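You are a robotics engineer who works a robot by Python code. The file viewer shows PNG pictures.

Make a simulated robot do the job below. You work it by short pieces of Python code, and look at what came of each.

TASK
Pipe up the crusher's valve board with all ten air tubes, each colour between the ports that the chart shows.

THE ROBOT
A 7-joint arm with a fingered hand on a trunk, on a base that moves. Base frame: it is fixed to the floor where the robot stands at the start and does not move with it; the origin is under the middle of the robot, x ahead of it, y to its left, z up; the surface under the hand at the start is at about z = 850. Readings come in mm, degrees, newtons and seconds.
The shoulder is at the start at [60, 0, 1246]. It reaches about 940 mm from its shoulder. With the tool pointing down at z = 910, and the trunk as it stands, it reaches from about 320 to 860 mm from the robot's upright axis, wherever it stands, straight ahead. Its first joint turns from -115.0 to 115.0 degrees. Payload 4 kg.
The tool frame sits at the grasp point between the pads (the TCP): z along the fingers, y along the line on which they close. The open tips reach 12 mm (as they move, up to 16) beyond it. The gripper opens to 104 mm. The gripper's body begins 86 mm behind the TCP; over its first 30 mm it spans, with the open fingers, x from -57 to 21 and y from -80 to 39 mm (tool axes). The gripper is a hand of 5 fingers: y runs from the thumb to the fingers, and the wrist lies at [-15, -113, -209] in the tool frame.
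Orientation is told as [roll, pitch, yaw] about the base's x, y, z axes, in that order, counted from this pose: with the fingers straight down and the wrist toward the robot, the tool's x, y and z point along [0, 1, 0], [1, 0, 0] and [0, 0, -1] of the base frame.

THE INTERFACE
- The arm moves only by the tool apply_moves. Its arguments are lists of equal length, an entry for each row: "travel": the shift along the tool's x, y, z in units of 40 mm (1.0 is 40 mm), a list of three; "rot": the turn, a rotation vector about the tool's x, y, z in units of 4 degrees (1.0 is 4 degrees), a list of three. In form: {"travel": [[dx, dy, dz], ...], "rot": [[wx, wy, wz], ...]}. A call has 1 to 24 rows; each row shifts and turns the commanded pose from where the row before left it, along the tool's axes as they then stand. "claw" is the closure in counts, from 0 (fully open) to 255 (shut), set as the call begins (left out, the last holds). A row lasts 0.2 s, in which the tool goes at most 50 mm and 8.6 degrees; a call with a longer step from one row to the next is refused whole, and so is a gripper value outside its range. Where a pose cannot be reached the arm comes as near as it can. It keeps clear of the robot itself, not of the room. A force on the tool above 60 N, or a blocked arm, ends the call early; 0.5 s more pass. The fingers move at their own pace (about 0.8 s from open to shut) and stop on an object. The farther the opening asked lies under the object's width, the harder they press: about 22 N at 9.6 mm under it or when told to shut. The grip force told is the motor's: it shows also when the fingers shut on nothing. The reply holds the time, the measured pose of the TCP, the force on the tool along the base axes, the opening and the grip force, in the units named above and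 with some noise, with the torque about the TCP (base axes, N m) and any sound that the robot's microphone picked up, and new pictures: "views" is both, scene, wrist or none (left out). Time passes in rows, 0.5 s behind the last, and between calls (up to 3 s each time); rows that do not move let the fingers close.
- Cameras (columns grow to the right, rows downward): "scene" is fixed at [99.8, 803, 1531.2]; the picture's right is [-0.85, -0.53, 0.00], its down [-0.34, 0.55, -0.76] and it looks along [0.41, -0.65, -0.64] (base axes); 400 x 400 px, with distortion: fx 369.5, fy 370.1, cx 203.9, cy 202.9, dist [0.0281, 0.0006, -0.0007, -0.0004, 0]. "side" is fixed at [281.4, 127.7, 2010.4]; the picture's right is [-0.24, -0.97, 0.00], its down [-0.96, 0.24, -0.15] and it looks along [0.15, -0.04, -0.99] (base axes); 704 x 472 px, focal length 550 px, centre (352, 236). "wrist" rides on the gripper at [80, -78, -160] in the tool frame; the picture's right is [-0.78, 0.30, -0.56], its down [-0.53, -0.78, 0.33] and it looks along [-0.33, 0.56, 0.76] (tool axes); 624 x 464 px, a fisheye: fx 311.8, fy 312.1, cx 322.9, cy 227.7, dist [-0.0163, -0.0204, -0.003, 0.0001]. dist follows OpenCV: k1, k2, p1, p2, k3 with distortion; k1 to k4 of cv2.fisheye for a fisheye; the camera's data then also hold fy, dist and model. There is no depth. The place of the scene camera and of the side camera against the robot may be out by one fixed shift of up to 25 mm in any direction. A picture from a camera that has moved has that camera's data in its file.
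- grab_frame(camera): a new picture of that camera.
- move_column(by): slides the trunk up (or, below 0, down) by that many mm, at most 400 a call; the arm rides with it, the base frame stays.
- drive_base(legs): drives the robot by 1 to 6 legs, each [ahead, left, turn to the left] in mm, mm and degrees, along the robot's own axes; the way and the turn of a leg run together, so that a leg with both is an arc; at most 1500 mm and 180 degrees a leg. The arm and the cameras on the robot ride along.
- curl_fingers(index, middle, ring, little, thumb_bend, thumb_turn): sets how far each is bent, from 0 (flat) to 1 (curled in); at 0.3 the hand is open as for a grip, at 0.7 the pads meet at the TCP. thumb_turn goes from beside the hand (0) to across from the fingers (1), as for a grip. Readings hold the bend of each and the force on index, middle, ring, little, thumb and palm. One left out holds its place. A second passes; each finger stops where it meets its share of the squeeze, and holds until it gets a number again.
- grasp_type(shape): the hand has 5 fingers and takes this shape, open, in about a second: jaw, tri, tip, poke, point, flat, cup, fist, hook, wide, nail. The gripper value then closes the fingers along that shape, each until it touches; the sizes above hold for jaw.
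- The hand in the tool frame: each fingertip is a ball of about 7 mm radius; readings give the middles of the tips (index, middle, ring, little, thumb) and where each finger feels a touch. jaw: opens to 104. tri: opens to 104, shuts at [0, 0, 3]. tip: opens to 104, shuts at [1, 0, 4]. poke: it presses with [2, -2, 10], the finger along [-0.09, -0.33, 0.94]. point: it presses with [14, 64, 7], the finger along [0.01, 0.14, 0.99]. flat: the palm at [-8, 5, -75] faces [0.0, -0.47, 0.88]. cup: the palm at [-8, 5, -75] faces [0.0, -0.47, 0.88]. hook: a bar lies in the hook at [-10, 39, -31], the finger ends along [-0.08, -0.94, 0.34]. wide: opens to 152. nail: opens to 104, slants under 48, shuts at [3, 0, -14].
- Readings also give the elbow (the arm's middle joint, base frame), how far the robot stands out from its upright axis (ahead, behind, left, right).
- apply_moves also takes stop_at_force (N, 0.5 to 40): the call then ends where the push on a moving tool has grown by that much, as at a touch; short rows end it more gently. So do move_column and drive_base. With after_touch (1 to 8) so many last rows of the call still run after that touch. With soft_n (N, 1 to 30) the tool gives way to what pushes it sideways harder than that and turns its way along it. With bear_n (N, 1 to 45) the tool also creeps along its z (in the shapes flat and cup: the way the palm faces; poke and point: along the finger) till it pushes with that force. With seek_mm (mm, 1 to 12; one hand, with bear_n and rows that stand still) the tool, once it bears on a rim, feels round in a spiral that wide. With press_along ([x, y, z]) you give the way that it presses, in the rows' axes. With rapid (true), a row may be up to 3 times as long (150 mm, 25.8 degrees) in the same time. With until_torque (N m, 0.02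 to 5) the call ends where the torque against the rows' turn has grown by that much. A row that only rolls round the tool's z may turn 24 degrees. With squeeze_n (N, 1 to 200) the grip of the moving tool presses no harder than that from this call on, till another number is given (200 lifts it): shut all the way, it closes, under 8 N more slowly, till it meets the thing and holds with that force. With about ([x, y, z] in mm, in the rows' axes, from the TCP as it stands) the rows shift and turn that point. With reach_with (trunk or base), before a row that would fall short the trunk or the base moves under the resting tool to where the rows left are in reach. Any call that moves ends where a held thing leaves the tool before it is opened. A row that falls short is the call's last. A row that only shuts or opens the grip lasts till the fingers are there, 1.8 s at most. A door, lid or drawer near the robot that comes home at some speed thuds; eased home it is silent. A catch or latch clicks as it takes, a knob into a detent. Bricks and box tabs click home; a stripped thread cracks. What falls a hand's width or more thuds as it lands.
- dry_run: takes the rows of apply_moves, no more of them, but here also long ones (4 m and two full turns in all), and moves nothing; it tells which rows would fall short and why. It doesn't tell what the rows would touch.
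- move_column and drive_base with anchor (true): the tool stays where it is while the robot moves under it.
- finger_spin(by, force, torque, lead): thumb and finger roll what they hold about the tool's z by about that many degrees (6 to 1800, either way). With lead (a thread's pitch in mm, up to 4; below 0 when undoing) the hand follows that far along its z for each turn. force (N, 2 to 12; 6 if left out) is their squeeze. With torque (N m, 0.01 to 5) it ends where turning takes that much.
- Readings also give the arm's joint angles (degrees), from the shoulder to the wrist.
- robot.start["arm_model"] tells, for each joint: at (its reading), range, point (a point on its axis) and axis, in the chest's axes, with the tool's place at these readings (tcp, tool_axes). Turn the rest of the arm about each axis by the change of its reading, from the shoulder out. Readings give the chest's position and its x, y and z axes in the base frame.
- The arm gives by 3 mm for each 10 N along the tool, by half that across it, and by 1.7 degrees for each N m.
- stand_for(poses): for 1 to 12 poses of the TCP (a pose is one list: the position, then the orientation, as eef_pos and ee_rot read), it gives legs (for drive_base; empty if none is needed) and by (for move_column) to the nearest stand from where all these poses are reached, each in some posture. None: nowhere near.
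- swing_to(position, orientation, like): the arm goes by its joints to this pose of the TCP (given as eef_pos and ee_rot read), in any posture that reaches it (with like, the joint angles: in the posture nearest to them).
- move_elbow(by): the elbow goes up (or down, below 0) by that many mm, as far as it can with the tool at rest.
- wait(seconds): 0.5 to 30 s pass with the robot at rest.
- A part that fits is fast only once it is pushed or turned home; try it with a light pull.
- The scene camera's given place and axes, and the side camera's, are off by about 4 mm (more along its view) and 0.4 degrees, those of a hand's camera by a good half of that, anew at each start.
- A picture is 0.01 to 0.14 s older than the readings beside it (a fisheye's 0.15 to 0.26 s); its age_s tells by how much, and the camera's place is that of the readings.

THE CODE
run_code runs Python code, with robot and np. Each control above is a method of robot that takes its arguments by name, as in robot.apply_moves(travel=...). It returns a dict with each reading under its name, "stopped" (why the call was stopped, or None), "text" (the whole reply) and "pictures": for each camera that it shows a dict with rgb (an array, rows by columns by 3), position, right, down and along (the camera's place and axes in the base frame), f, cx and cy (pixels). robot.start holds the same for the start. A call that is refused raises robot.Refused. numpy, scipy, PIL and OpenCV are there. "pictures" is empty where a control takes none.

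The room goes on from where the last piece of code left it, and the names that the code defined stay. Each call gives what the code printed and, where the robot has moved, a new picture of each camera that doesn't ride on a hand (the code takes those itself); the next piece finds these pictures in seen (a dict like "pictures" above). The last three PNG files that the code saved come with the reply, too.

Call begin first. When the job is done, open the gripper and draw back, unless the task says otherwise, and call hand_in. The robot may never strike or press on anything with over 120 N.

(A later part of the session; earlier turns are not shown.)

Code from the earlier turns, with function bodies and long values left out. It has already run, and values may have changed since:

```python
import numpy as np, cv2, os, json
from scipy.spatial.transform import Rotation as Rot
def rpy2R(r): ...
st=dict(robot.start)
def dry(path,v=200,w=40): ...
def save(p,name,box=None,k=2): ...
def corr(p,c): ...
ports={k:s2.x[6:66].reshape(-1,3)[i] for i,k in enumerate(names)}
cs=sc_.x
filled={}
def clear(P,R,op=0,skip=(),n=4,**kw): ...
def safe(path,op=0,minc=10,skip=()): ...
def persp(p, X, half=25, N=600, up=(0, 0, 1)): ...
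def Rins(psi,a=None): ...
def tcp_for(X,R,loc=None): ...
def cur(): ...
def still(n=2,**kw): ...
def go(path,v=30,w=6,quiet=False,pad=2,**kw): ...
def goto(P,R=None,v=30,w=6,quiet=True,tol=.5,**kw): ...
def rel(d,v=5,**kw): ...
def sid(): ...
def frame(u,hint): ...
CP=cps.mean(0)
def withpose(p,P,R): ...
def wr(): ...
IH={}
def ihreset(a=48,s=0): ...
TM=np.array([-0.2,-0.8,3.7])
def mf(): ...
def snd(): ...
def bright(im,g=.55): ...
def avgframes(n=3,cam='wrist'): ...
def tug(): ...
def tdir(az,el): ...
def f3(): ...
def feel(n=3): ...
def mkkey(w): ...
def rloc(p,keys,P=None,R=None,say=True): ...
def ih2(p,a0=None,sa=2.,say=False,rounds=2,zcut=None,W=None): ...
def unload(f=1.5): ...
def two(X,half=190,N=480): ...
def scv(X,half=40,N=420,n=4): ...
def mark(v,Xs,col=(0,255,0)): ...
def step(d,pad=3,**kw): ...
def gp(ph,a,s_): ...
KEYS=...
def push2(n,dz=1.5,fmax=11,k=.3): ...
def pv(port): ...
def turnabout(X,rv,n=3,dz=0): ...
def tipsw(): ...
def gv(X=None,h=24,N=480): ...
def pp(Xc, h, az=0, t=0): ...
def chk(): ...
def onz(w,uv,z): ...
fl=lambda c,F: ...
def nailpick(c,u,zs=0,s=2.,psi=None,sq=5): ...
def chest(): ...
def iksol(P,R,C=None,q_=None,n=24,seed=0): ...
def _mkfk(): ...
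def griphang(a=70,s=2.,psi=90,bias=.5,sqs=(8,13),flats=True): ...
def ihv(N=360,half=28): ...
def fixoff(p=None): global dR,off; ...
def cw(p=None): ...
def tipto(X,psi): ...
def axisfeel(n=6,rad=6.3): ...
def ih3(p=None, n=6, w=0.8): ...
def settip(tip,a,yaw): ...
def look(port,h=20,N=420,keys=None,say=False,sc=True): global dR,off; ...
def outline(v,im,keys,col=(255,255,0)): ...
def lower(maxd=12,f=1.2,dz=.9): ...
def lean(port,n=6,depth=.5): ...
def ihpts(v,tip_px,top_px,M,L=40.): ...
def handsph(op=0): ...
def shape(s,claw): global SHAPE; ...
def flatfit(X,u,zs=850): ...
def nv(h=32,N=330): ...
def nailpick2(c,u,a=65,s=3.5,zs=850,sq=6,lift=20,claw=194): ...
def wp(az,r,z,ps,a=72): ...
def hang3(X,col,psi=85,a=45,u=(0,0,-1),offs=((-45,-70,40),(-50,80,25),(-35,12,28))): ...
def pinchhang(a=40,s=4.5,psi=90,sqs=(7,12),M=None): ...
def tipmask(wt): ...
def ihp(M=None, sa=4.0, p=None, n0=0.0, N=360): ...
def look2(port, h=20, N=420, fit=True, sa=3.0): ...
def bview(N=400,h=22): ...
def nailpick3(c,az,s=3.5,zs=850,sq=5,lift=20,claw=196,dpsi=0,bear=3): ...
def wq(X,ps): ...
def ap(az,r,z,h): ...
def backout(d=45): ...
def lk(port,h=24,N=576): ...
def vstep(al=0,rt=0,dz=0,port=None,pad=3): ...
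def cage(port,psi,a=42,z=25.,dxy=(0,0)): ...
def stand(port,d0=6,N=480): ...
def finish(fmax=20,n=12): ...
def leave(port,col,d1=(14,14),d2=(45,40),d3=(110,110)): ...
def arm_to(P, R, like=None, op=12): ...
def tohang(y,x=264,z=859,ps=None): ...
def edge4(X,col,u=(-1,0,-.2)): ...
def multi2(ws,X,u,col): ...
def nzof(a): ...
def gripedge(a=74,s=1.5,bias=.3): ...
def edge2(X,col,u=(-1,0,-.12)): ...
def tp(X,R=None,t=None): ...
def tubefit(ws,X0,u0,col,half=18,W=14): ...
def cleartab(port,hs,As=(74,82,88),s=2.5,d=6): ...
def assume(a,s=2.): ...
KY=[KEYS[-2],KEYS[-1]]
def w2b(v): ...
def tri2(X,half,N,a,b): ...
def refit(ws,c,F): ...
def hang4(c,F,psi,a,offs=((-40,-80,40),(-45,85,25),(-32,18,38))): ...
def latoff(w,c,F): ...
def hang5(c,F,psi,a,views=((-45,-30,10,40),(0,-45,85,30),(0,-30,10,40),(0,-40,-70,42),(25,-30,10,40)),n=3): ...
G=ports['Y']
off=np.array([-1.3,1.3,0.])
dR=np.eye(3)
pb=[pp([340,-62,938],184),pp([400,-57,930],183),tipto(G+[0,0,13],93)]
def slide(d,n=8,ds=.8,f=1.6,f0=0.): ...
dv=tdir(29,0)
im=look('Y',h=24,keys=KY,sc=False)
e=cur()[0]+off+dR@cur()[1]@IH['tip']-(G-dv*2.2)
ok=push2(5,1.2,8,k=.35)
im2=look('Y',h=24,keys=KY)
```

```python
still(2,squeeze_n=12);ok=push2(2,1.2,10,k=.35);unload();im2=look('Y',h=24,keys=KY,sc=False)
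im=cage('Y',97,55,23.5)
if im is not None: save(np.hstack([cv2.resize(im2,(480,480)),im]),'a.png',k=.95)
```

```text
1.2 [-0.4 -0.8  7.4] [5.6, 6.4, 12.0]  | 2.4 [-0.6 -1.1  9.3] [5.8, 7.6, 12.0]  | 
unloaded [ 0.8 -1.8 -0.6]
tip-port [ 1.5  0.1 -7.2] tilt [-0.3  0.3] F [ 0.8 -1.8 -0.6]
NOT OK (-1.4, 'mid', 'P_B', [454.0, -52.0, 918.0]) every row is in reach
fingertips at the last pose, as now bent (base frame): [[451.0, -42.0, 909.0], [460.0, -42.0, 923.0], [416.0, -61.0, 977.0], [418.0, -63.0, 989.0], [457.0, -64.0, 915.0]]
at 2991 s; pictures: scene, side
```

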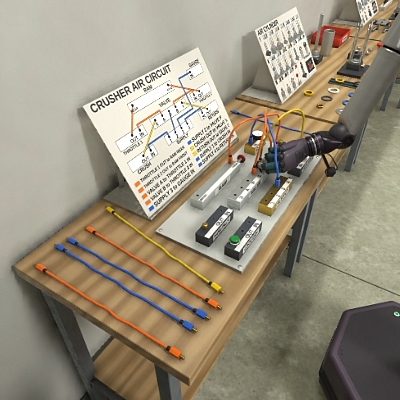

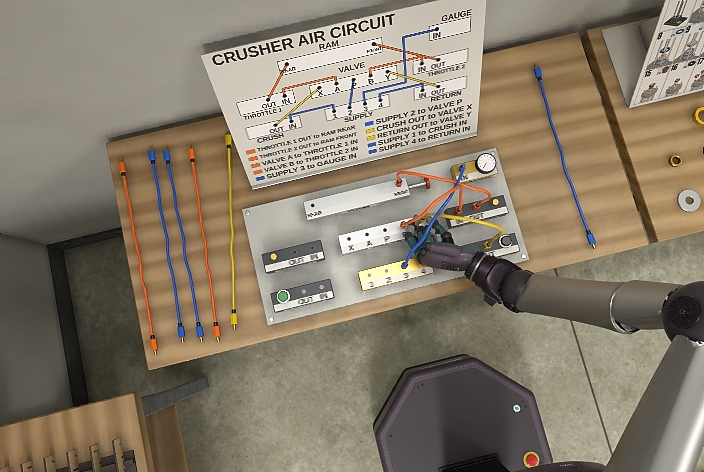

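```python
for ps in (105,112,120):
    Rn=Rins(ps,55);print(ps,clear(tcp_for(G+[0,0,23.5],Rn,TM),Rn,op=6,n=2))
im=cage('Y',113,55,23.5)
if im is not None: save(np.hstack([cv2.resize(im2,(480,480)),im]),'a.png',k=.95)
```

```text
105 [(3.0, 'mid', 'P_B'), (9.0, 'index', 'valve')]
112 [(5.5, 'mid', 'P_B'), (9.0, 'index', 'valve')]
120 [(7.8, 'mid', 'P_B'), (9.0, 'index', 'valve')]
locate [-0.6  2.4  0.2] [-0.09, 0.37, -0.02] {'Y': 0.1, 'S2': 0.2, 'S4': 0.1, 'RIN': 0.1}
Y depth 6.6 lean [2.7 1.5] e 0.35 grip z 23.0 axis-grip [0.8 0.6 0. ]
at 2995 s; pictures: scene, side, a.png
```

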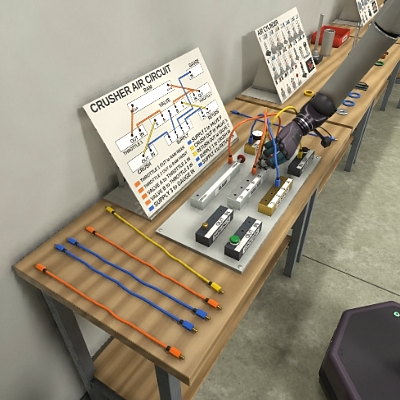

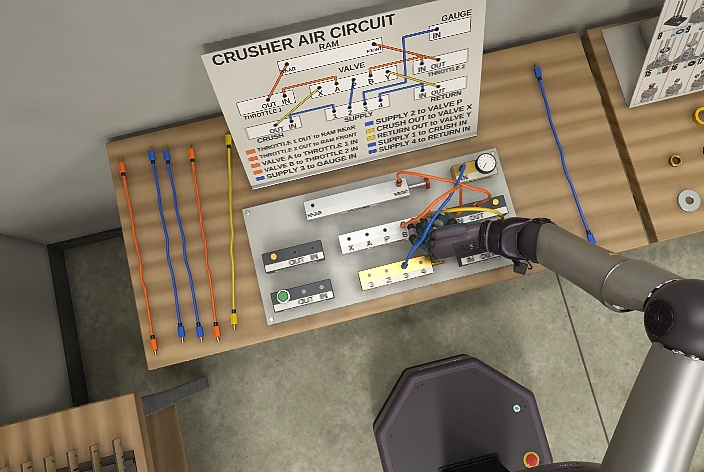

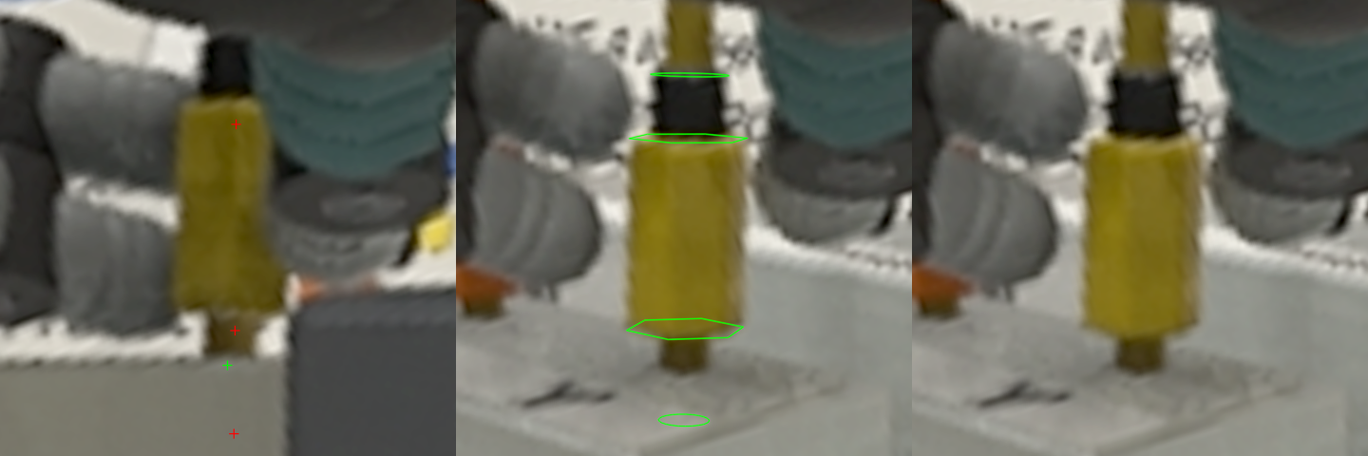

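```python
step([.5,.4,-.5],pad=1);ok=finish(20);print(ok)
p=avgframes(2);w=withpose(p,cur()[0]+off,dR@cur()[1]);save(bright(persp(w,G+[0,0,14],28,480)['rgb'],.7),'a.png',k=1)
```

```text
bend [0.67, 0.68, 0.66] ff [1.6, 1.3, 3.0] tips [[9.1, 12.5, 3.7], [-9.0, 9.9, 4.9], [-0.4, -11.6, 2.8]] ['touch: [[7.6, 7.1, 5.5], [-5.7, 5.4, 2.6], -, -, [0.1, -6.3, 3.5]]'] F [1.0, -1.0, 0.4]
bend [0.67, 0.69, 0.67] ff [7.2, 5.6, 14.4] tips [[8.1, 11.0, 4.1], [-10.5, 8.9, 4.5], [0.3, -10.2, 2.5]] ['touch: [[6.4, 7.3, 5.3], [-6.5, 4.6, 2.3], -, -, [-0.2, -5.7, 3.1]]'] F [0.2, -1.0, -0.6]
1.4 [ 0.1 -0.6  1.4] [6.6, 6.3, 15.0]  | 2.8 [ 0.3 -1.3  4.2] [6.7, 7.3, 15.7]  | 4.2 [-0.2 -1.1  6.9] [7.2, 7.9, 16.0]  | 5.6 [-0.8 -0.3  9.5] [7.3, 9.3, 16.0]  | 7.0 [-0.8  0.  12.9] [7.5, 11.1, 16.3]  | 8.4 [-0.8 -0.1 14.3] [7.4, 11.7, 16.4]  | 9.8 [-0.6 -0.2 16.3] [7.4, 12.9, 16.4]  | 11.2 [-0.9 -0.8 18.5] [7.1, 14.1, 16.3]  | !! 3010.4 [-0.9, -0.7, 20.7] None
12.6 [-1.1  0.3 19.9] [7.9, 15.4, 15.8]  | !! 3011.3 [0.5, 1.4, 21.3] None
14.0 [ 0.3  2.  21.4] [7.8, 16.1, 14.4]  | 
False
at 3011 s; pictures: scene, side, a.png
```

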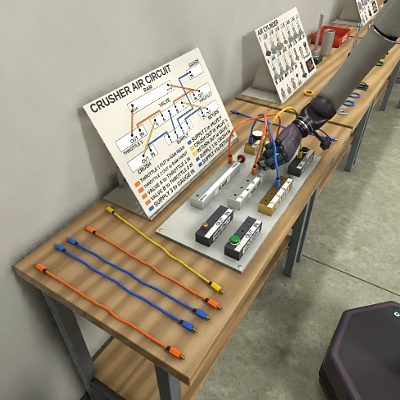

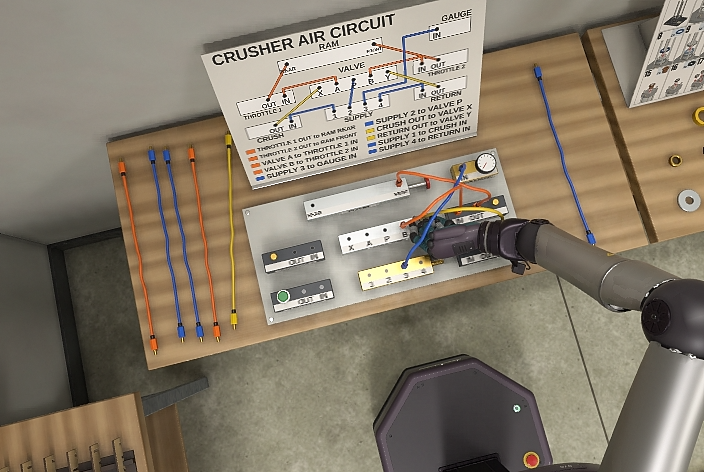

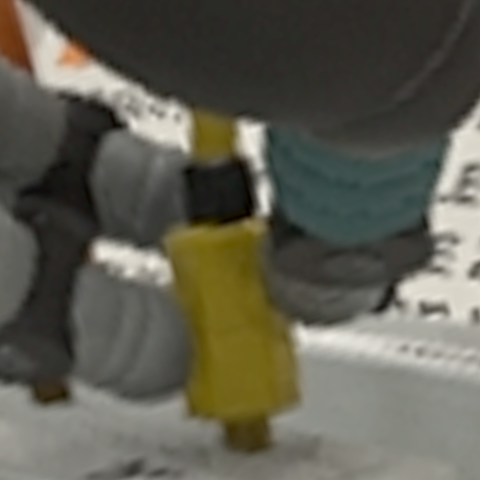

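```python
def rollabout(port,ax,deg,dz=0):
    p_,R_=cur();Rr=Rot.from_rotvec(np.array(ax,float)*deg,degrees=True).as_matrix();piv=ports[port]-off
    go([(piv+Rr@(p_-piv)+[0,0,dz],Rr@R_)],v=2,w=1.5,quiet=True);print(mf(),snd(),[st['finger forces'][j] for j in (0,1,4)]);return bool(snd())
d=G-w['position'];d[2]=0;d/=np.linalg.norm(d)
ok=rollabout('Y',d,3,1.) or rollabout('Y',d,3,0)
p=avgframes(2);w=withpose(p,cur()[0]+off,dR@cur()[1]);save(bright(persp(w,G+[0,0,14],28,480)['rgb'],.7),'a.png',k=1)
```

```text
[ 0.2  0.6 19.2] [] [7.3, 15.3, 14.2]
>> ['heard: snap']
[ 0.2  1.1 14. ] ['heard: snap'] [7.5, 12.2, 13.6]
at 3013 s; pictures: scene, side, a.png
```

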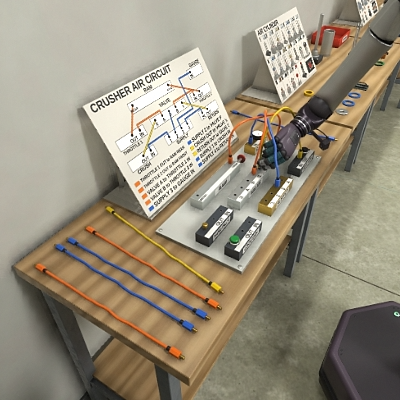

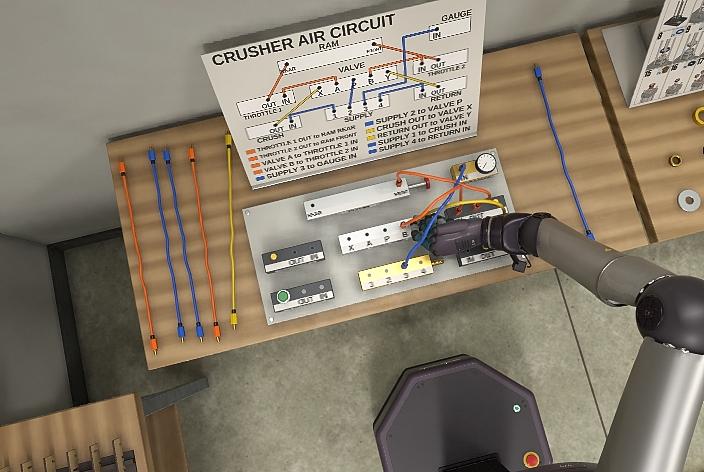

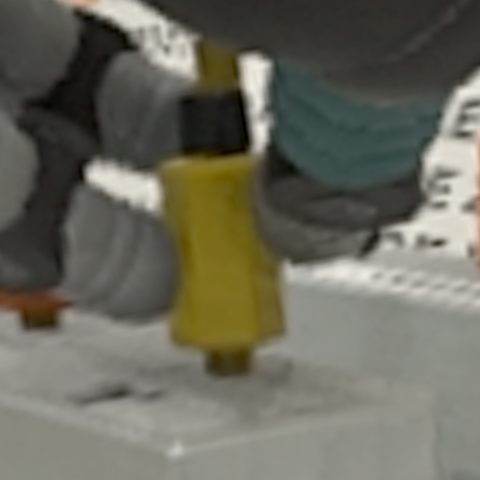

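```python
def leave2(port,col,path):
    tug();still(3,claw=222);still(3,claw=210);IH['held']=False
    p_,R_=cur();n=R_[:,2]*[1,1,0];n/=np.linalg.norm(n);path=[(p_-n*16+[0,0,10],R_)]+path
    if safe(path,op=8,minc=0): go(path,v=10,quiet=True,stop_at_force=4)
    filled[port]=col;still(2)
tp=lambda X,h,a:(tcp_for(X,Rins(h-90,a),TM),Rins(h-90,a))
leave2('Y','y',[tp([415,-63,935],190,62),tp([370,-66,945],185,62),tp([280,-75,975],185,62)])
save(bright(two([440,-90,930],170,560),.8),'a.png',k=1);w=wr();save(bright(persp(w,[430,-90,930],130,700)['rgb'],.8),'b.png',k=1)
```

```text
pull [6.3, 1.9, 0.1, 0.2, -0.9, -3.5] []
at 3031 s; pictures: scene, side, a.png, b.png
```

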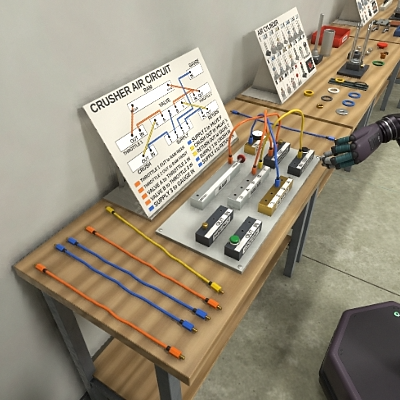

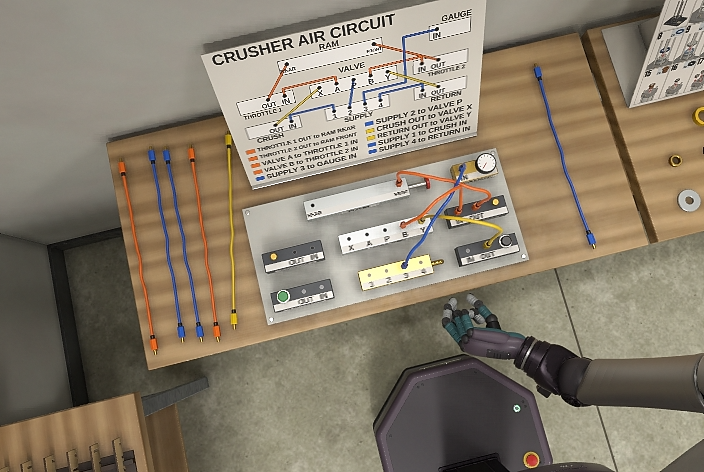

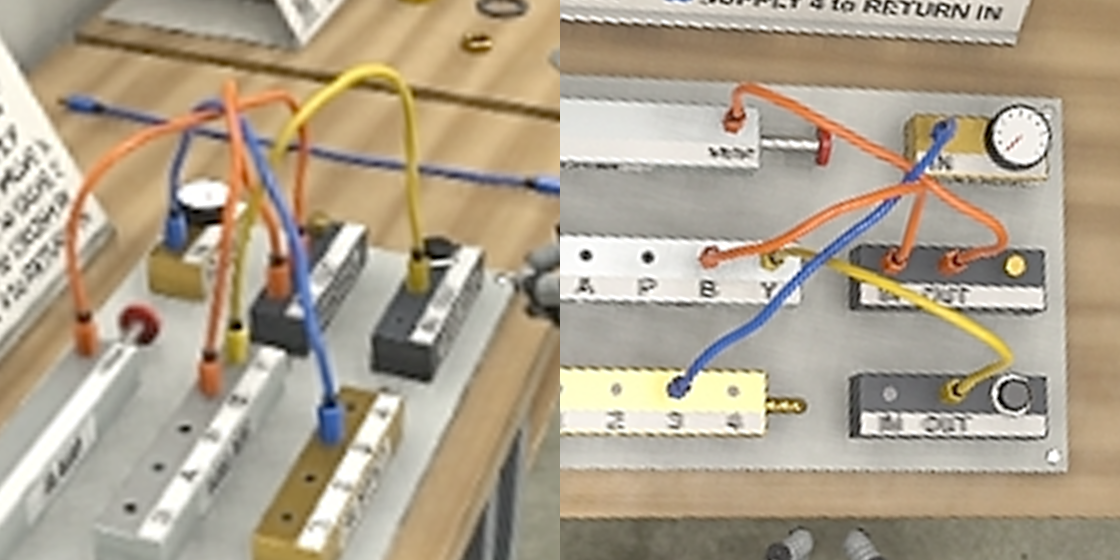

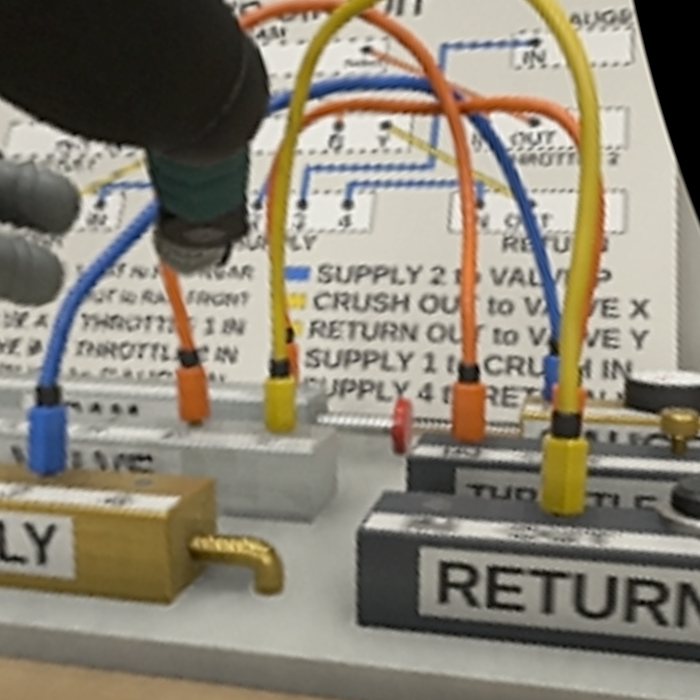

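```python
cleartab('S4',(160,170,180,190,200,215),As=(74,85,95));cleartab('RIN',(145,160,170,180,190,200),As=(74,85,95))
path=[(np.array([250,-200,1000.]),Rins(90,40)),(np.array([300,-370,930.]),rpy2R([0,0,90])),(np.array([372,-392,905.]),rpy2R([0,0,90]))]
if safe(path,op=10):
    go(path,v=28,w=7,quiet=True);shape('nail',190);still(1);c,F,im=flatfit([338,-398],tdir(180,0));save(im,'a.png',k=1)
print(st['joint angles'])
```

```text
S4 74 160:-8 mid/P_S3 | 170:-4 mid/P_S3 | 180:0 mid/P_S3 | 190:3 ind/suppl | 200:3 ind/suppl | 215:3 ind/suppl
S4 85 160:-7 mid/P_S3 | 170:-3 mid/P_S3 | 180:2 mid/P_S3 | 190:2 ind/suppl | 200:2 ind/suppl | 215:2 ind/suppl
S4 95 160:-6 mid/P_S3 | 170:-4 ind/suppl | 180:-3 ind/suppl | 190:-2 ind/suppl | 200:-1 ind/suppl | 215:-9 cam/table
RIN 74 145:3 ind/ret | 160:3 ind/ret | 170:3 ind/ret | 180:3 ind/ret | 190:3 ind/ret | 200:0 thu/P_ROU
RIN 85 145:3 ind/ret | 160:3 ind/ret | 170:3 ind/ret | 180:3 ind/ret | 190:3 ind/ret | 200:1 thu/P_ROU
RIN 95 145:1 ind/ret | 160:1 ind/ret | 170:1 ind/ret | 180:1 ind/ret | 190:-1 ind/ret | 200:-1 ind/ret
flat [ 338.  -398.3  855.9] az -176.4 e 0.17
[34.1, 77.9, -12.7, 48.0, -139.9, -84.1, 35.3]
at 3038 s; pictures: scene, side, a.png
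```

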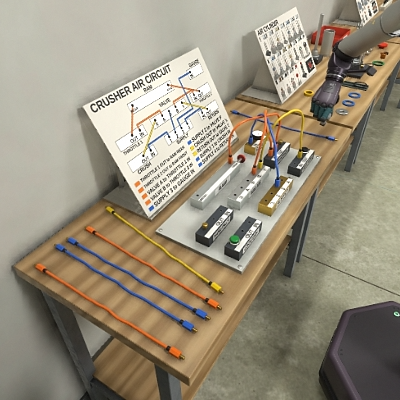

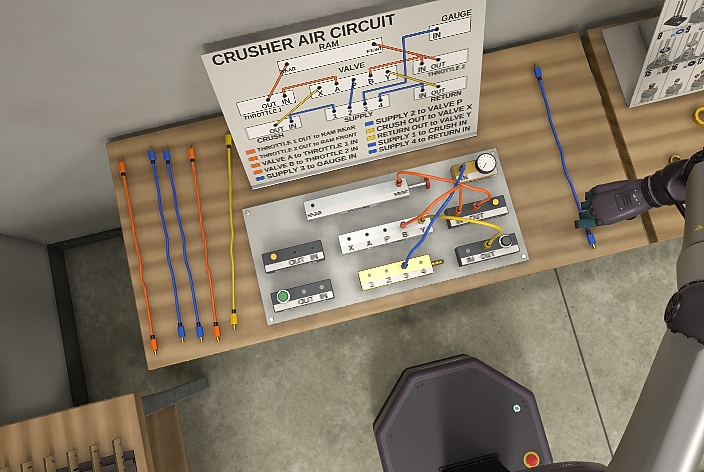

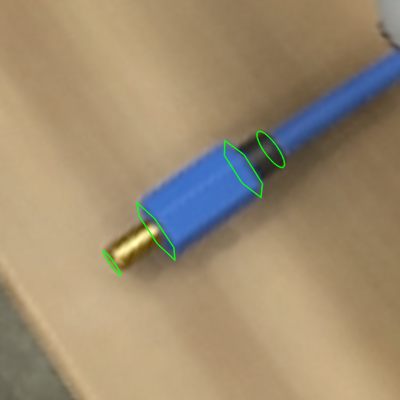

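```python
ims=nailpick3(c,183.6,s=2.)
if ims and st['finger forces'][4]>1:
    i2=tohang(-385,x=266,ps=90)
    save(np.hstack(ims+(i2 or [])[1:2]),'a.png',k=1)
    if i2:
        rel([0,0,25],v=15,quiet=True);shape('tri',205);i3=edge2([266,-385,851],'b')
        if i3: save(np.hstack(i3),'b.png',k=1.3)
```

```text
[(-1.0, 'thumb', 'table'), (0.0, 'index', 'table'), (16.0, 'mid', 'table'), (19.5, 'curl', 'table'), (39.0, 'thumb', 'rail')]
tips z 6.2 [1.8, 0.1, 0.0, 0.0, 0.0, 0.0]
bend [0.75, 0.99, 0.5] ff [6.2, 0.0, 6.1] tips [[4.1, 7.6, -13.3], [-8.7, -3.2, -56.7], [3.1, -15.1, -15.4]] ['touch: [[4.3, 4.8, -11.4], -, -, -, [3.4, -10.6, -12.0]]'] F [0.8, -0.9, 2.4]
z 7.6
feel [[-1.3, -4.8, 3.8], [0.4, 5.1, 5.1]] [7.2 0.  6.7]
ff [5.4, 0.1, 5.1] tips [[4.4, 7.7, -13.1], [-8.7, -3.2, -56.7], [3.2, -14.3, -13.5]] F [ 0.3 -0.1 -0. ] q [38.0, 76.0, -13.0, 68.0, -139.0, -71.0, 20.0]
multi [ 266.2 -384.5  849. ] u [-99.2   1.  -12.5] px [0.7 0.7] rolls [5. 3.] e [0.12, 0.25]
refit [ 266.2 -384.6  849. ] [-99.1   1.  -13.3] [0.12, 0.25]
z by the edge 849.2 roll -4
at 3068 s; pictures: scene, side, a.png, b.png
```

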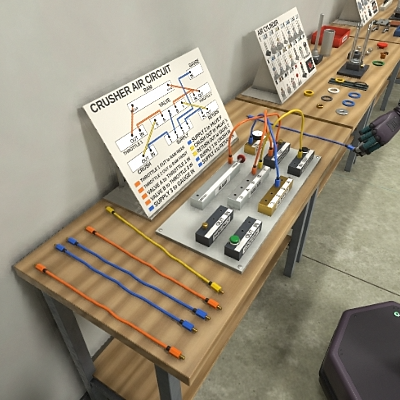

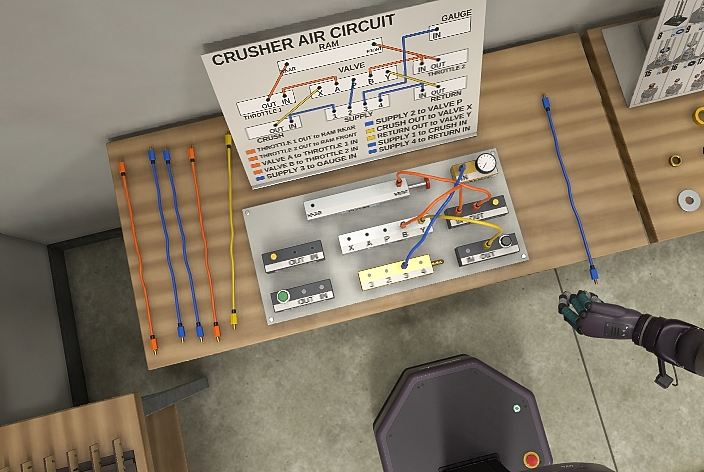

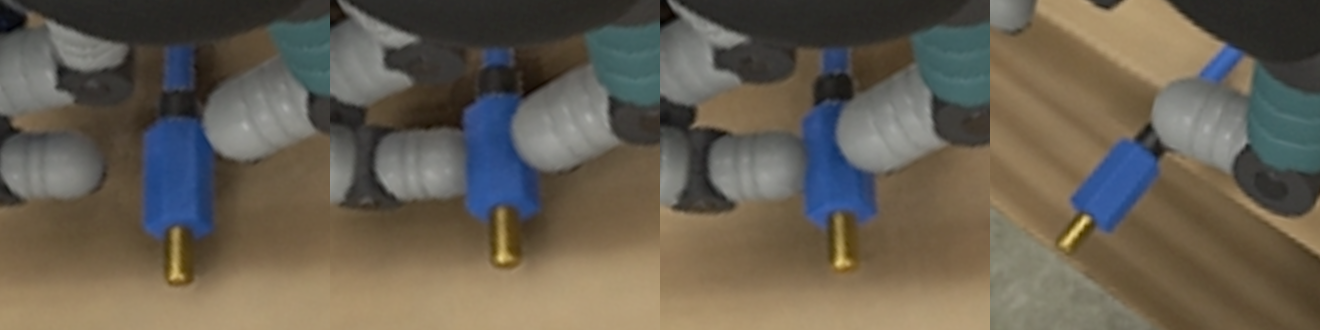

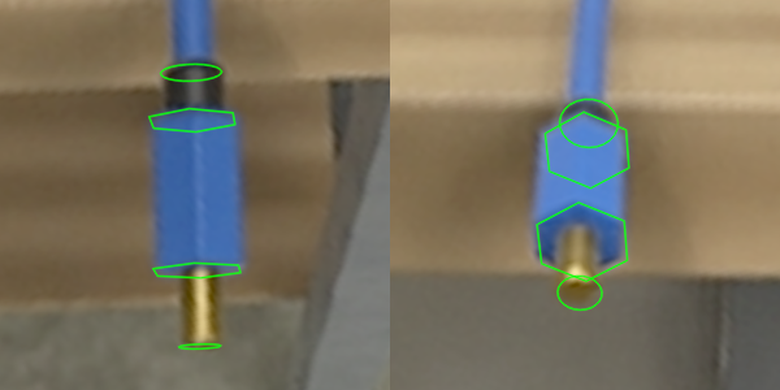

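```python
ims=gripedge(86,s=.6,bias=.5)
if ims:
    still(3,squeeze_n=8);O,Ff=feel(4);print('feel',O@nzof(86),Ff,[st['fingertips'][j][1] for j in (0,1,4)]);ih2(avgframes(2),86,1.);ims.append(ihv(330));save(np.hstack(ims),'a.png',k=1.2)
    G=ports['RIN'];carry=[pp([262,-385,900],180,0,85),pp([255,-385,1000],180,0,50),pp([225,-360,1070],180,0,35),pp([250,-210,1060],175,-50,25),pp([320,-135,1000],168,-70,5),pp([374,-130,935],168)]
    print(dry(carry)[:200])
```

```text
[(16.8, 'mid', 'table'), (26.7, 'thumb', 'table')] [-3.7  4.  88.9]
a 85.7 yaw -0.2 s 0.8 c [0.6 0.3 4.5] tip [22.3  0.3  6.1] e 0.16
feel [-1.1 -0.5  0.9] [0.9 1.9 2.8] [10.5, 9.5, -13.6]
a 84.7 yaw 1.1 s 0.5 c [ 0.3 -0.7  4. ] tip [22.  -0.3  6. ] e 0.17
feel [-0.8 -1.2  1.7] [3.  4.2 7.2] [10.5, 9.1, -13.5]
a 86.0 yaw 1.7 s 0.4 c [ 0.2 -0.8  4.1] tip [22.  -0.1  5.6] e 0.17
every row is in reach
fingertips at the last pose, as now bent (base frame): [[376.0, -120.0, 927.0], [377.0, -121.0, 943.0], [308.0, -119.0, 965.0], [304.0, -118.0, 978.0], [370.0, -142.0, 936.0]]
at 3080 s; pictures: scene, side, a.png
```

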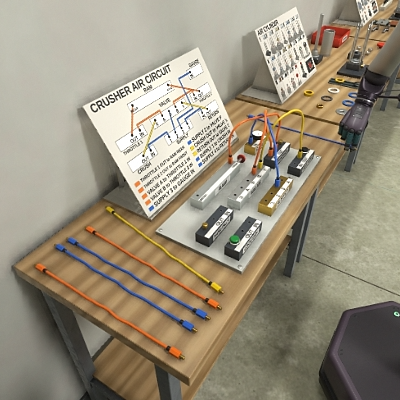

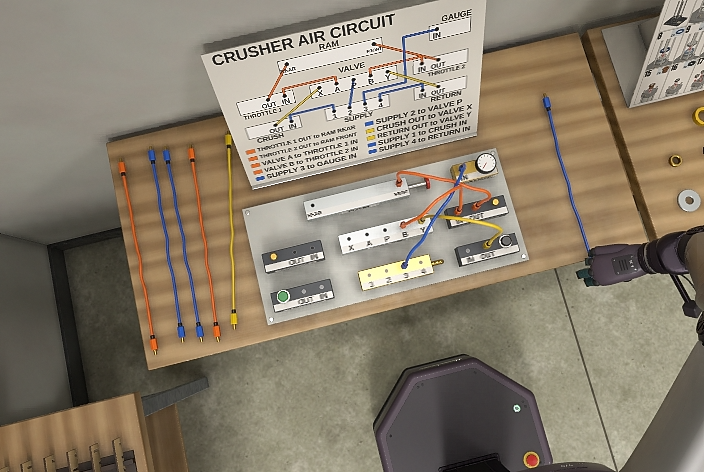

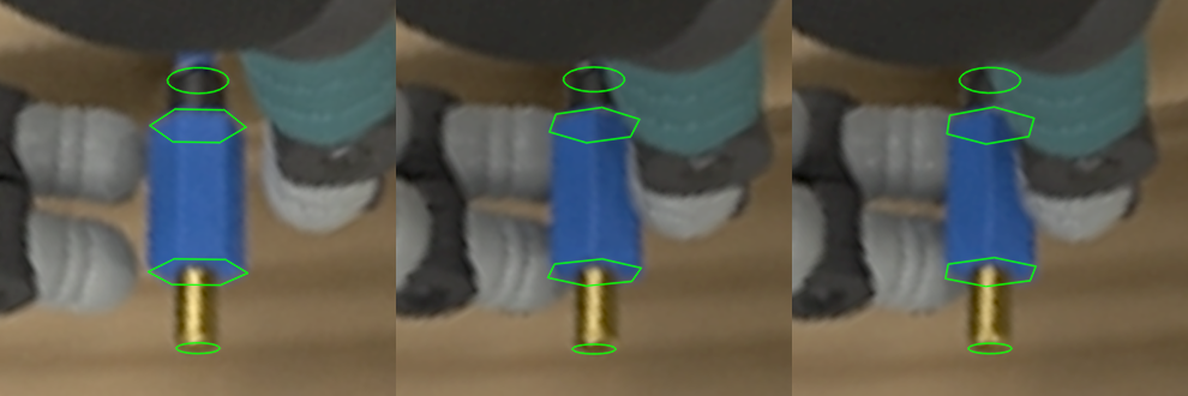

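```python
carry=[pp([262,-385,900],180,0,85),pp([255,-385,1000],180,0,50),pp([225,-360,1070],180,0,35),pp([250,-210,1060],175,-50,25),pp([325,-132,1030],168,-70,0)]
if safe(carry,op=0,minc=5):
    go(carry,v=22,w=6,quiet=True);goto(*carry[-1]);p=avgframes(2);w=fixoff(p);KEYS.append(mkkey(w));KR=[KEYS[-1],KEYS[4]]+KY
    O,Ff=feel(2);print('feel',O@nzof(86),Ff,[st['fingertips'][j][1] for j in (0,1,4)]);ih2(p,87,2.)
    save(np.hstack([ihv(400),bright(scv([380,-200,960],230,400,n=1)['rgb'],.8),bright(persp(sid(),[400,-220,900],240,400,up=(1,0,0))['rgb'],.8)]),'a.png',k=1.1)
```

```text
locate [ 0.7  2.5 -1. ] [0.02, -0.02, 0.0] {'S2': 0.1, 'S4': 0.4, 'RIN': 0.2}
feel [-0.3 -0.9  1.5] [3.2 4.2 7.4] [10.1, 9.1, -13.5]
a 87.3 yaw 4.8 s -0.1 c [-0.3 -1.3  4. ] tip [21.4  0.5  5.1] e 0.37
at 3089 s; pictures: scene, side, a.png
```

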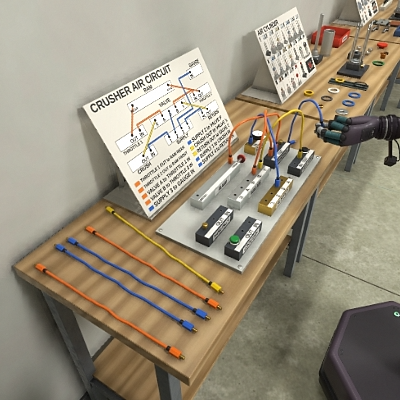

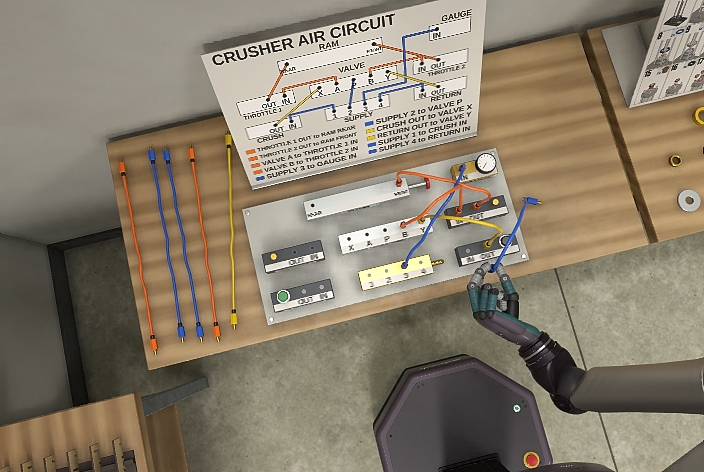

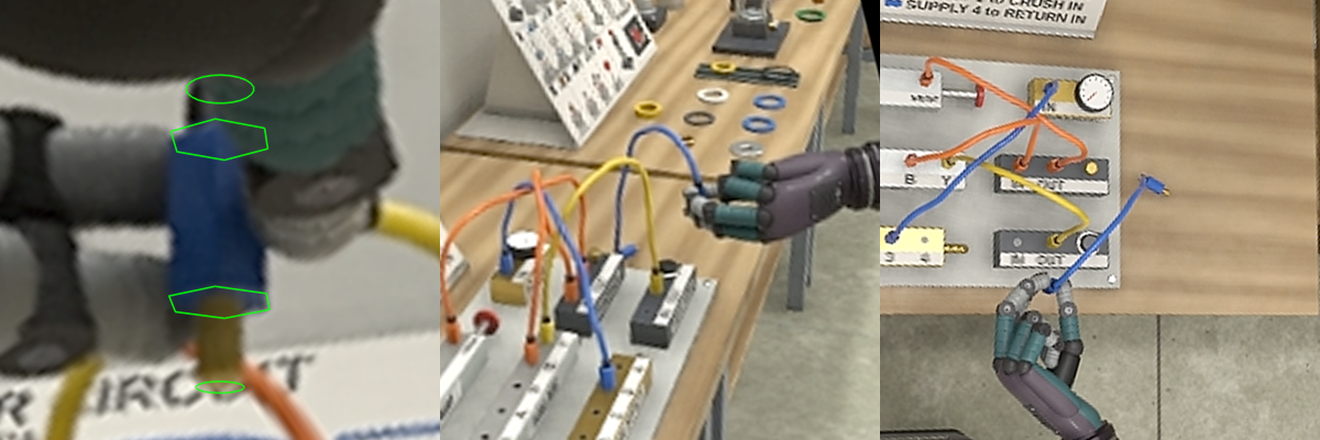

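```python
settip([21.5,.2,5.],87.5,3.5)
path=[pp([250,-240,1110],178,-15,35),pp([215,-285,1125],178,0,40),pp([250,-230,1050],175,-20,25),pp([300,-135,965],168,-70,5),pp([350,-128,938],168),tipto(G+[0,0,8],78)]
if safe(path,op=0,minc=3):
    go(path,v=22,w=7,quiet=True);goto(*path[-1]);ih2(avgframes(2),88,2.);i0=ihv(420);im=look('RIN',h=30,keys=KR,say=True);O,Ff=feel(2);print(O@nzof(88),Ff,[st['fingertips'][j][1] for j in (0,1,4)])
    save(np.hstack([i0,im]),'a.png',k=1.1)
```

```text
a 87.3 yaw 9.0 s -0.1 c [-0.3 -1.   4.4] tip [21.2  2.4  5.5] e 0.29
rloc [-0.9  0.4 -0.7] [0.12, -0.04, 0.14] n 146 near 128 med px 0.22
tip-port [-0.3 -0.2  8.4] tilt [1.4 5.4] F [-0.1  0.1 -0.4]
[-0.7 -0.4  0.8] [3.5 4.3 7.7] [9.8, 7.7, -12.8]
at 3097 s; pictures: scene, side, a.png
```

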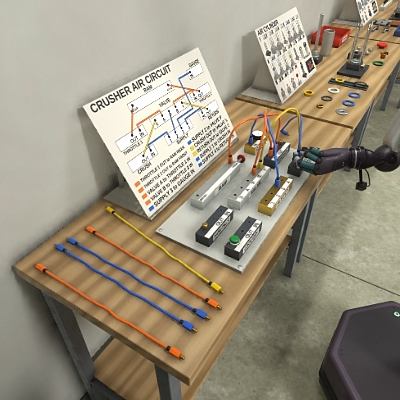

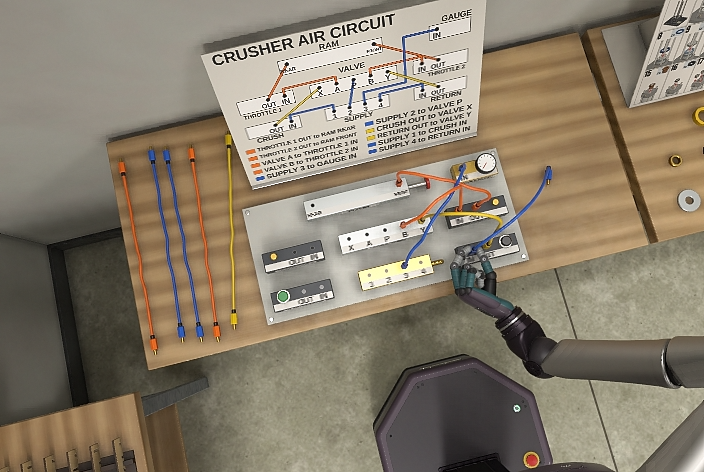

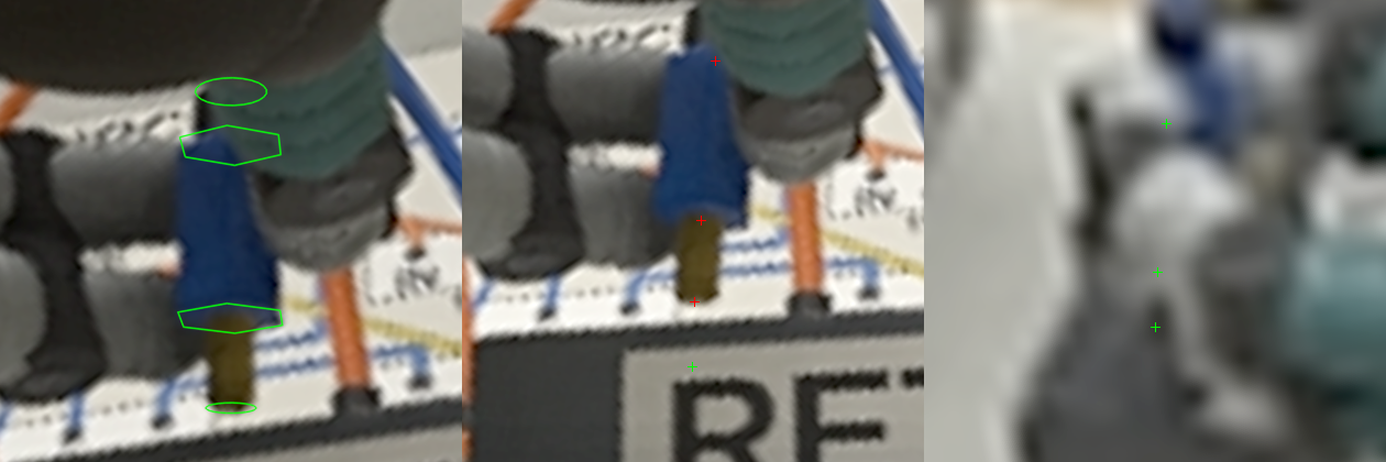

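```python
settip([21.2,2.0,5.5],87,5.);Pc,Rc=cur();cam=Pc+Rc@CP;dv=(G-cam)*[1,1,0];dv/=np.linalg.norm(dv)
goto(*tipto(G-dv*1.5+[0,0,3],78),v=6,tol=.4);im=look('RIN',h=24,keys=KR,sc=False);e=cur()[0]+off+dR@cur()[1]@IH['tip']-(G-dv*1.5);step([-e[0],-e[1],1.2-e[2]],pad=1)
z=lower(5,f=1.0,dz=.7);ok=slide(dv,6) if z<4 else None;print(ok);im2=look('RIN',h=24,keys=KR);f3();save(np.hstack([im,im2]),'a.png',k=1.1)
```

```text
tip-port [-1.8  0.1  2.8] tilt [ 0.  -0.2] F [ 0.  -0.2 -0.7]
lowered 2.8 [-0.2, -0.2, -0.3, 1.2] [-0.4  0.4  1.3]
0.8 [[-0.1, -0.1, 2.0]] z 0.0 [2.9, 4.8, 7.4]
1.6 [[-0.6, 0.2, 0.9], [-0.4, 0.3, 1.6]] z 0.8 [2.9, 4.7, 7.7]
2.4 [[-0.6, -0.4, 2.6]] z 0.8 [3.1, 4.7, 7.9]
3.2 [[-0.6, -0.3, 3.2]] z 0.8 [2.8, 4.6, 8.2]
4.0 [[-1.0, -0.8, 2.8]] z 0.8 [2.7, 4.4, 8.2]
4.8 [[-1.1, -1.0, 2.7]] z 0.8 [2.5, 4.1, 8.2]
False
tip-port [ 3.   0.  -1.4] tilt [-0.  -0.2] F [-1.1 -1.   2.7]
bend [0.68, 0.69, 0.66] ff [2.5, 4.1, 8.2] tips [[8.8, 9.8, 3.9], [-8.9, 9.2, 3.8], [-0.6, -13.9, 2.5]] ['touch: [[9.5, 3.6, 4.5], [-8.9, 3.5, 2.7], -, -, [-1.1, -8.2, 3.2]]'] F [-0.5, -1.4, 2.9]
at 3110 s; pictures: scene, side, a.png
```

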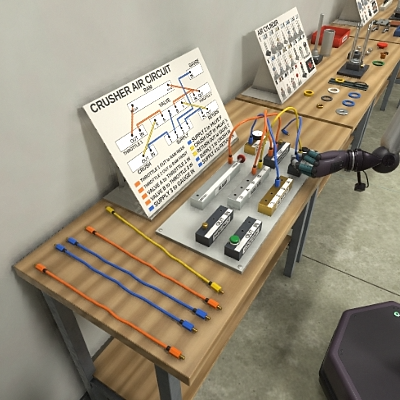

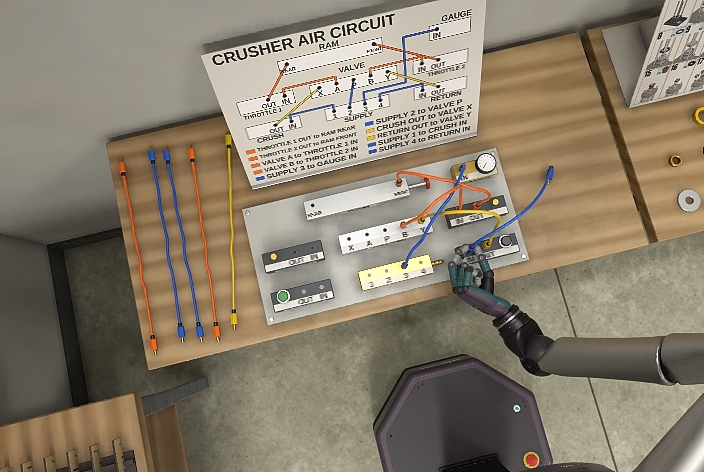

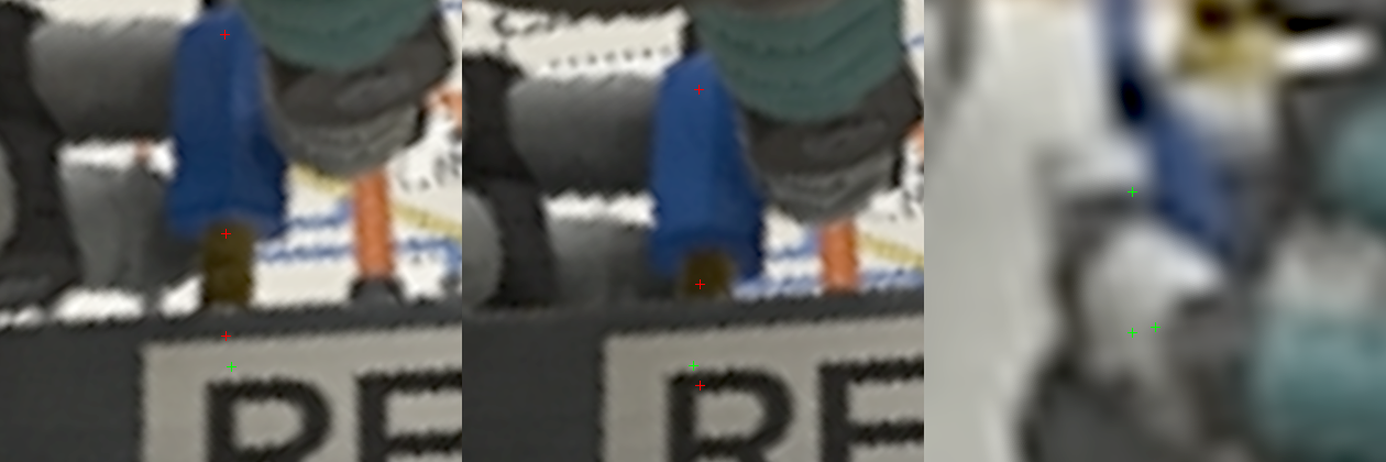

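```python
rel([0,0,30],v=10,quiet=True);p=avgframes(3);P,R=rloc(p,KR);Pc,Rc=cur();off=P-Pc;dR=R@Rc.T
c0,F0=IH['c'].copy(),IH['F'].copy();ims=[]
for a0 in (88,98,108):
    ihreset(a0,0);IH['F']=frame(IH['F'][:,2],F0[:,0]);ih2(p,a0,.5,rounds=3);ims.append(ihv(300,24))
cw_=P+R@c0;vs=scv(cw_,35,450,n=6);vd=persp(corr(avgframes(3,'side'),cs),cw_,35,450,up=(1,0,0))
save(np.hstack(ims),'a.png',k=1.4);save(np.hstack([bright(mark(vs,[cw_,cw_+[0,0,14.5],cw_-[0,0,21.8]]),.7),bright(mark(vd,[cw_,cw_+[0,0,14.5],cw_-[0,0,21.8]]),.7)]),'b.png',k=1.2);f3()
```

```text
rloc [-1.9  0.5 -2.7] [0.04, 0.07, 0.27] n 207 near 142 med px 0.22
a 88.2 yaw 16.0 s -0.1 c [ 0.  -1.9  3.4] tip [21.   4.1  4.1] e 0.30
a 97.8 yaw 9.3 s 0.5 c [ 0.4 -1.4  3.6] tip [21.7  2.1  0.7] e 0.34
a 107.6 yaw 3.1 s 0.6 c [ 0.4 -1.3  3.4] tip [21.1 -0.1 -3.2] e 0.31
bend [0.66, 0.7, 0.66] ff [4.0, 3.6, 7.6] tips [[8.6, 10.7, 3.8], [-8.3, 8.3, 2.8], [1.9, -12.7, 3.0]] ['touch: [[10.1, 6.7, 4.1], [-8.0, 3.1, 2.3], -, -, [1.9, -7.2, 3.3]]'] F [-0.3, -0.5, 0.4]
at 3111 s; pictures: scene, side, a.png, b.png
```

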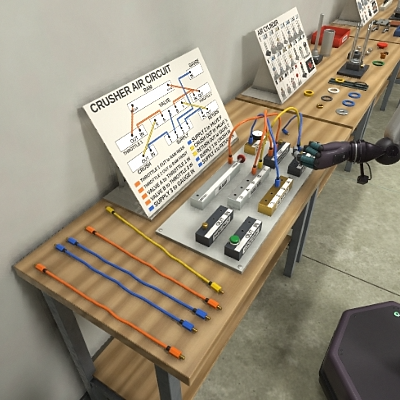

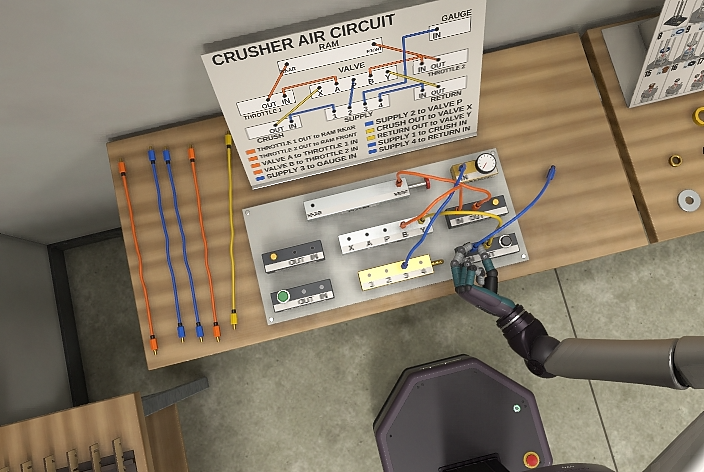

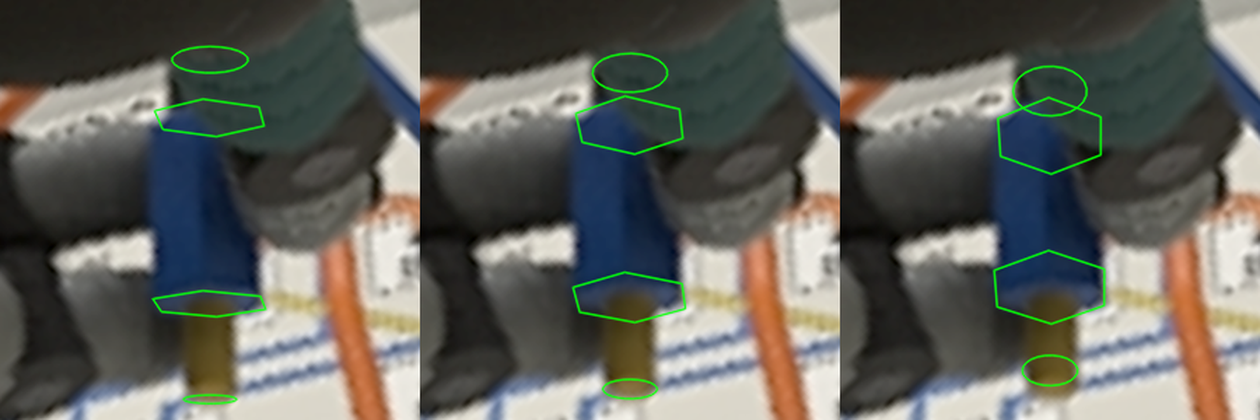

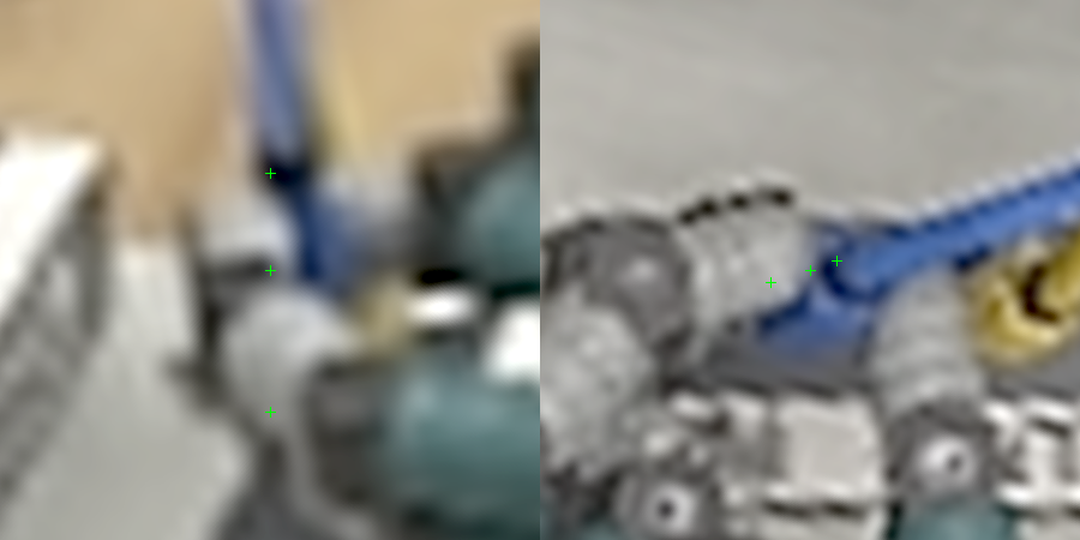

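```python
ihreset(98,.4);IH['F']=frame(IH['F'][:,2],F0[:,0]);settip([21.7,2.1,.7],98,9.3);Pc,Rc=cur()
T0=G+dv*2.2
goto(T0+[0,0,3]-Rc@IH['tip']-off,Rc,v=8,tol=.4);im=look('RIN',h=24,keys=KR,sc=False);e=cur()[0]+off+dR@cur()[1]@IH['tip']-T0;step([-e[0],-e[1],1.2-e[2]],pad=1)
z=lower(5,f=1.0,dz=.7);ok=slide(-dv,6) if z<4 else None;print(ok);im2=look('RIN',h=24,keys=KR);f3();save(np.hstack([im,im2]),'a.png',k=1.1)
```

```text
tip-port [2.8 0.4 4.9] tilt [-9.8  6.3] F [ 0.1 -0.4 -0. ]
lowered 4.9 [0.3, 0.2, 0.2, -0.1, 0.1, 0.6, 2.3] [0.1 0.4 2.1]
None
tip-port [ 2.5  1.1 -2.4] tilt [-9.7  6.4] F [0.1 0.4 2.1]
bend [0.68, 0.7, 0.66] ff [4.0, 3.2, 6.4] tips [[9.9, 9.7, 3.7], [-9.2, 7.1, 3.4], [0.9, -12.1, 1.8]] ['touch: [[11.1, 5.6, 3.0], [-8.5, 1.7, 3.4], -, -, [-0.8, -8.9, 3.7]]'] F [-0.3, 0.2, 3.4]
at 3121 s; pictures: scene, side, a.png
```

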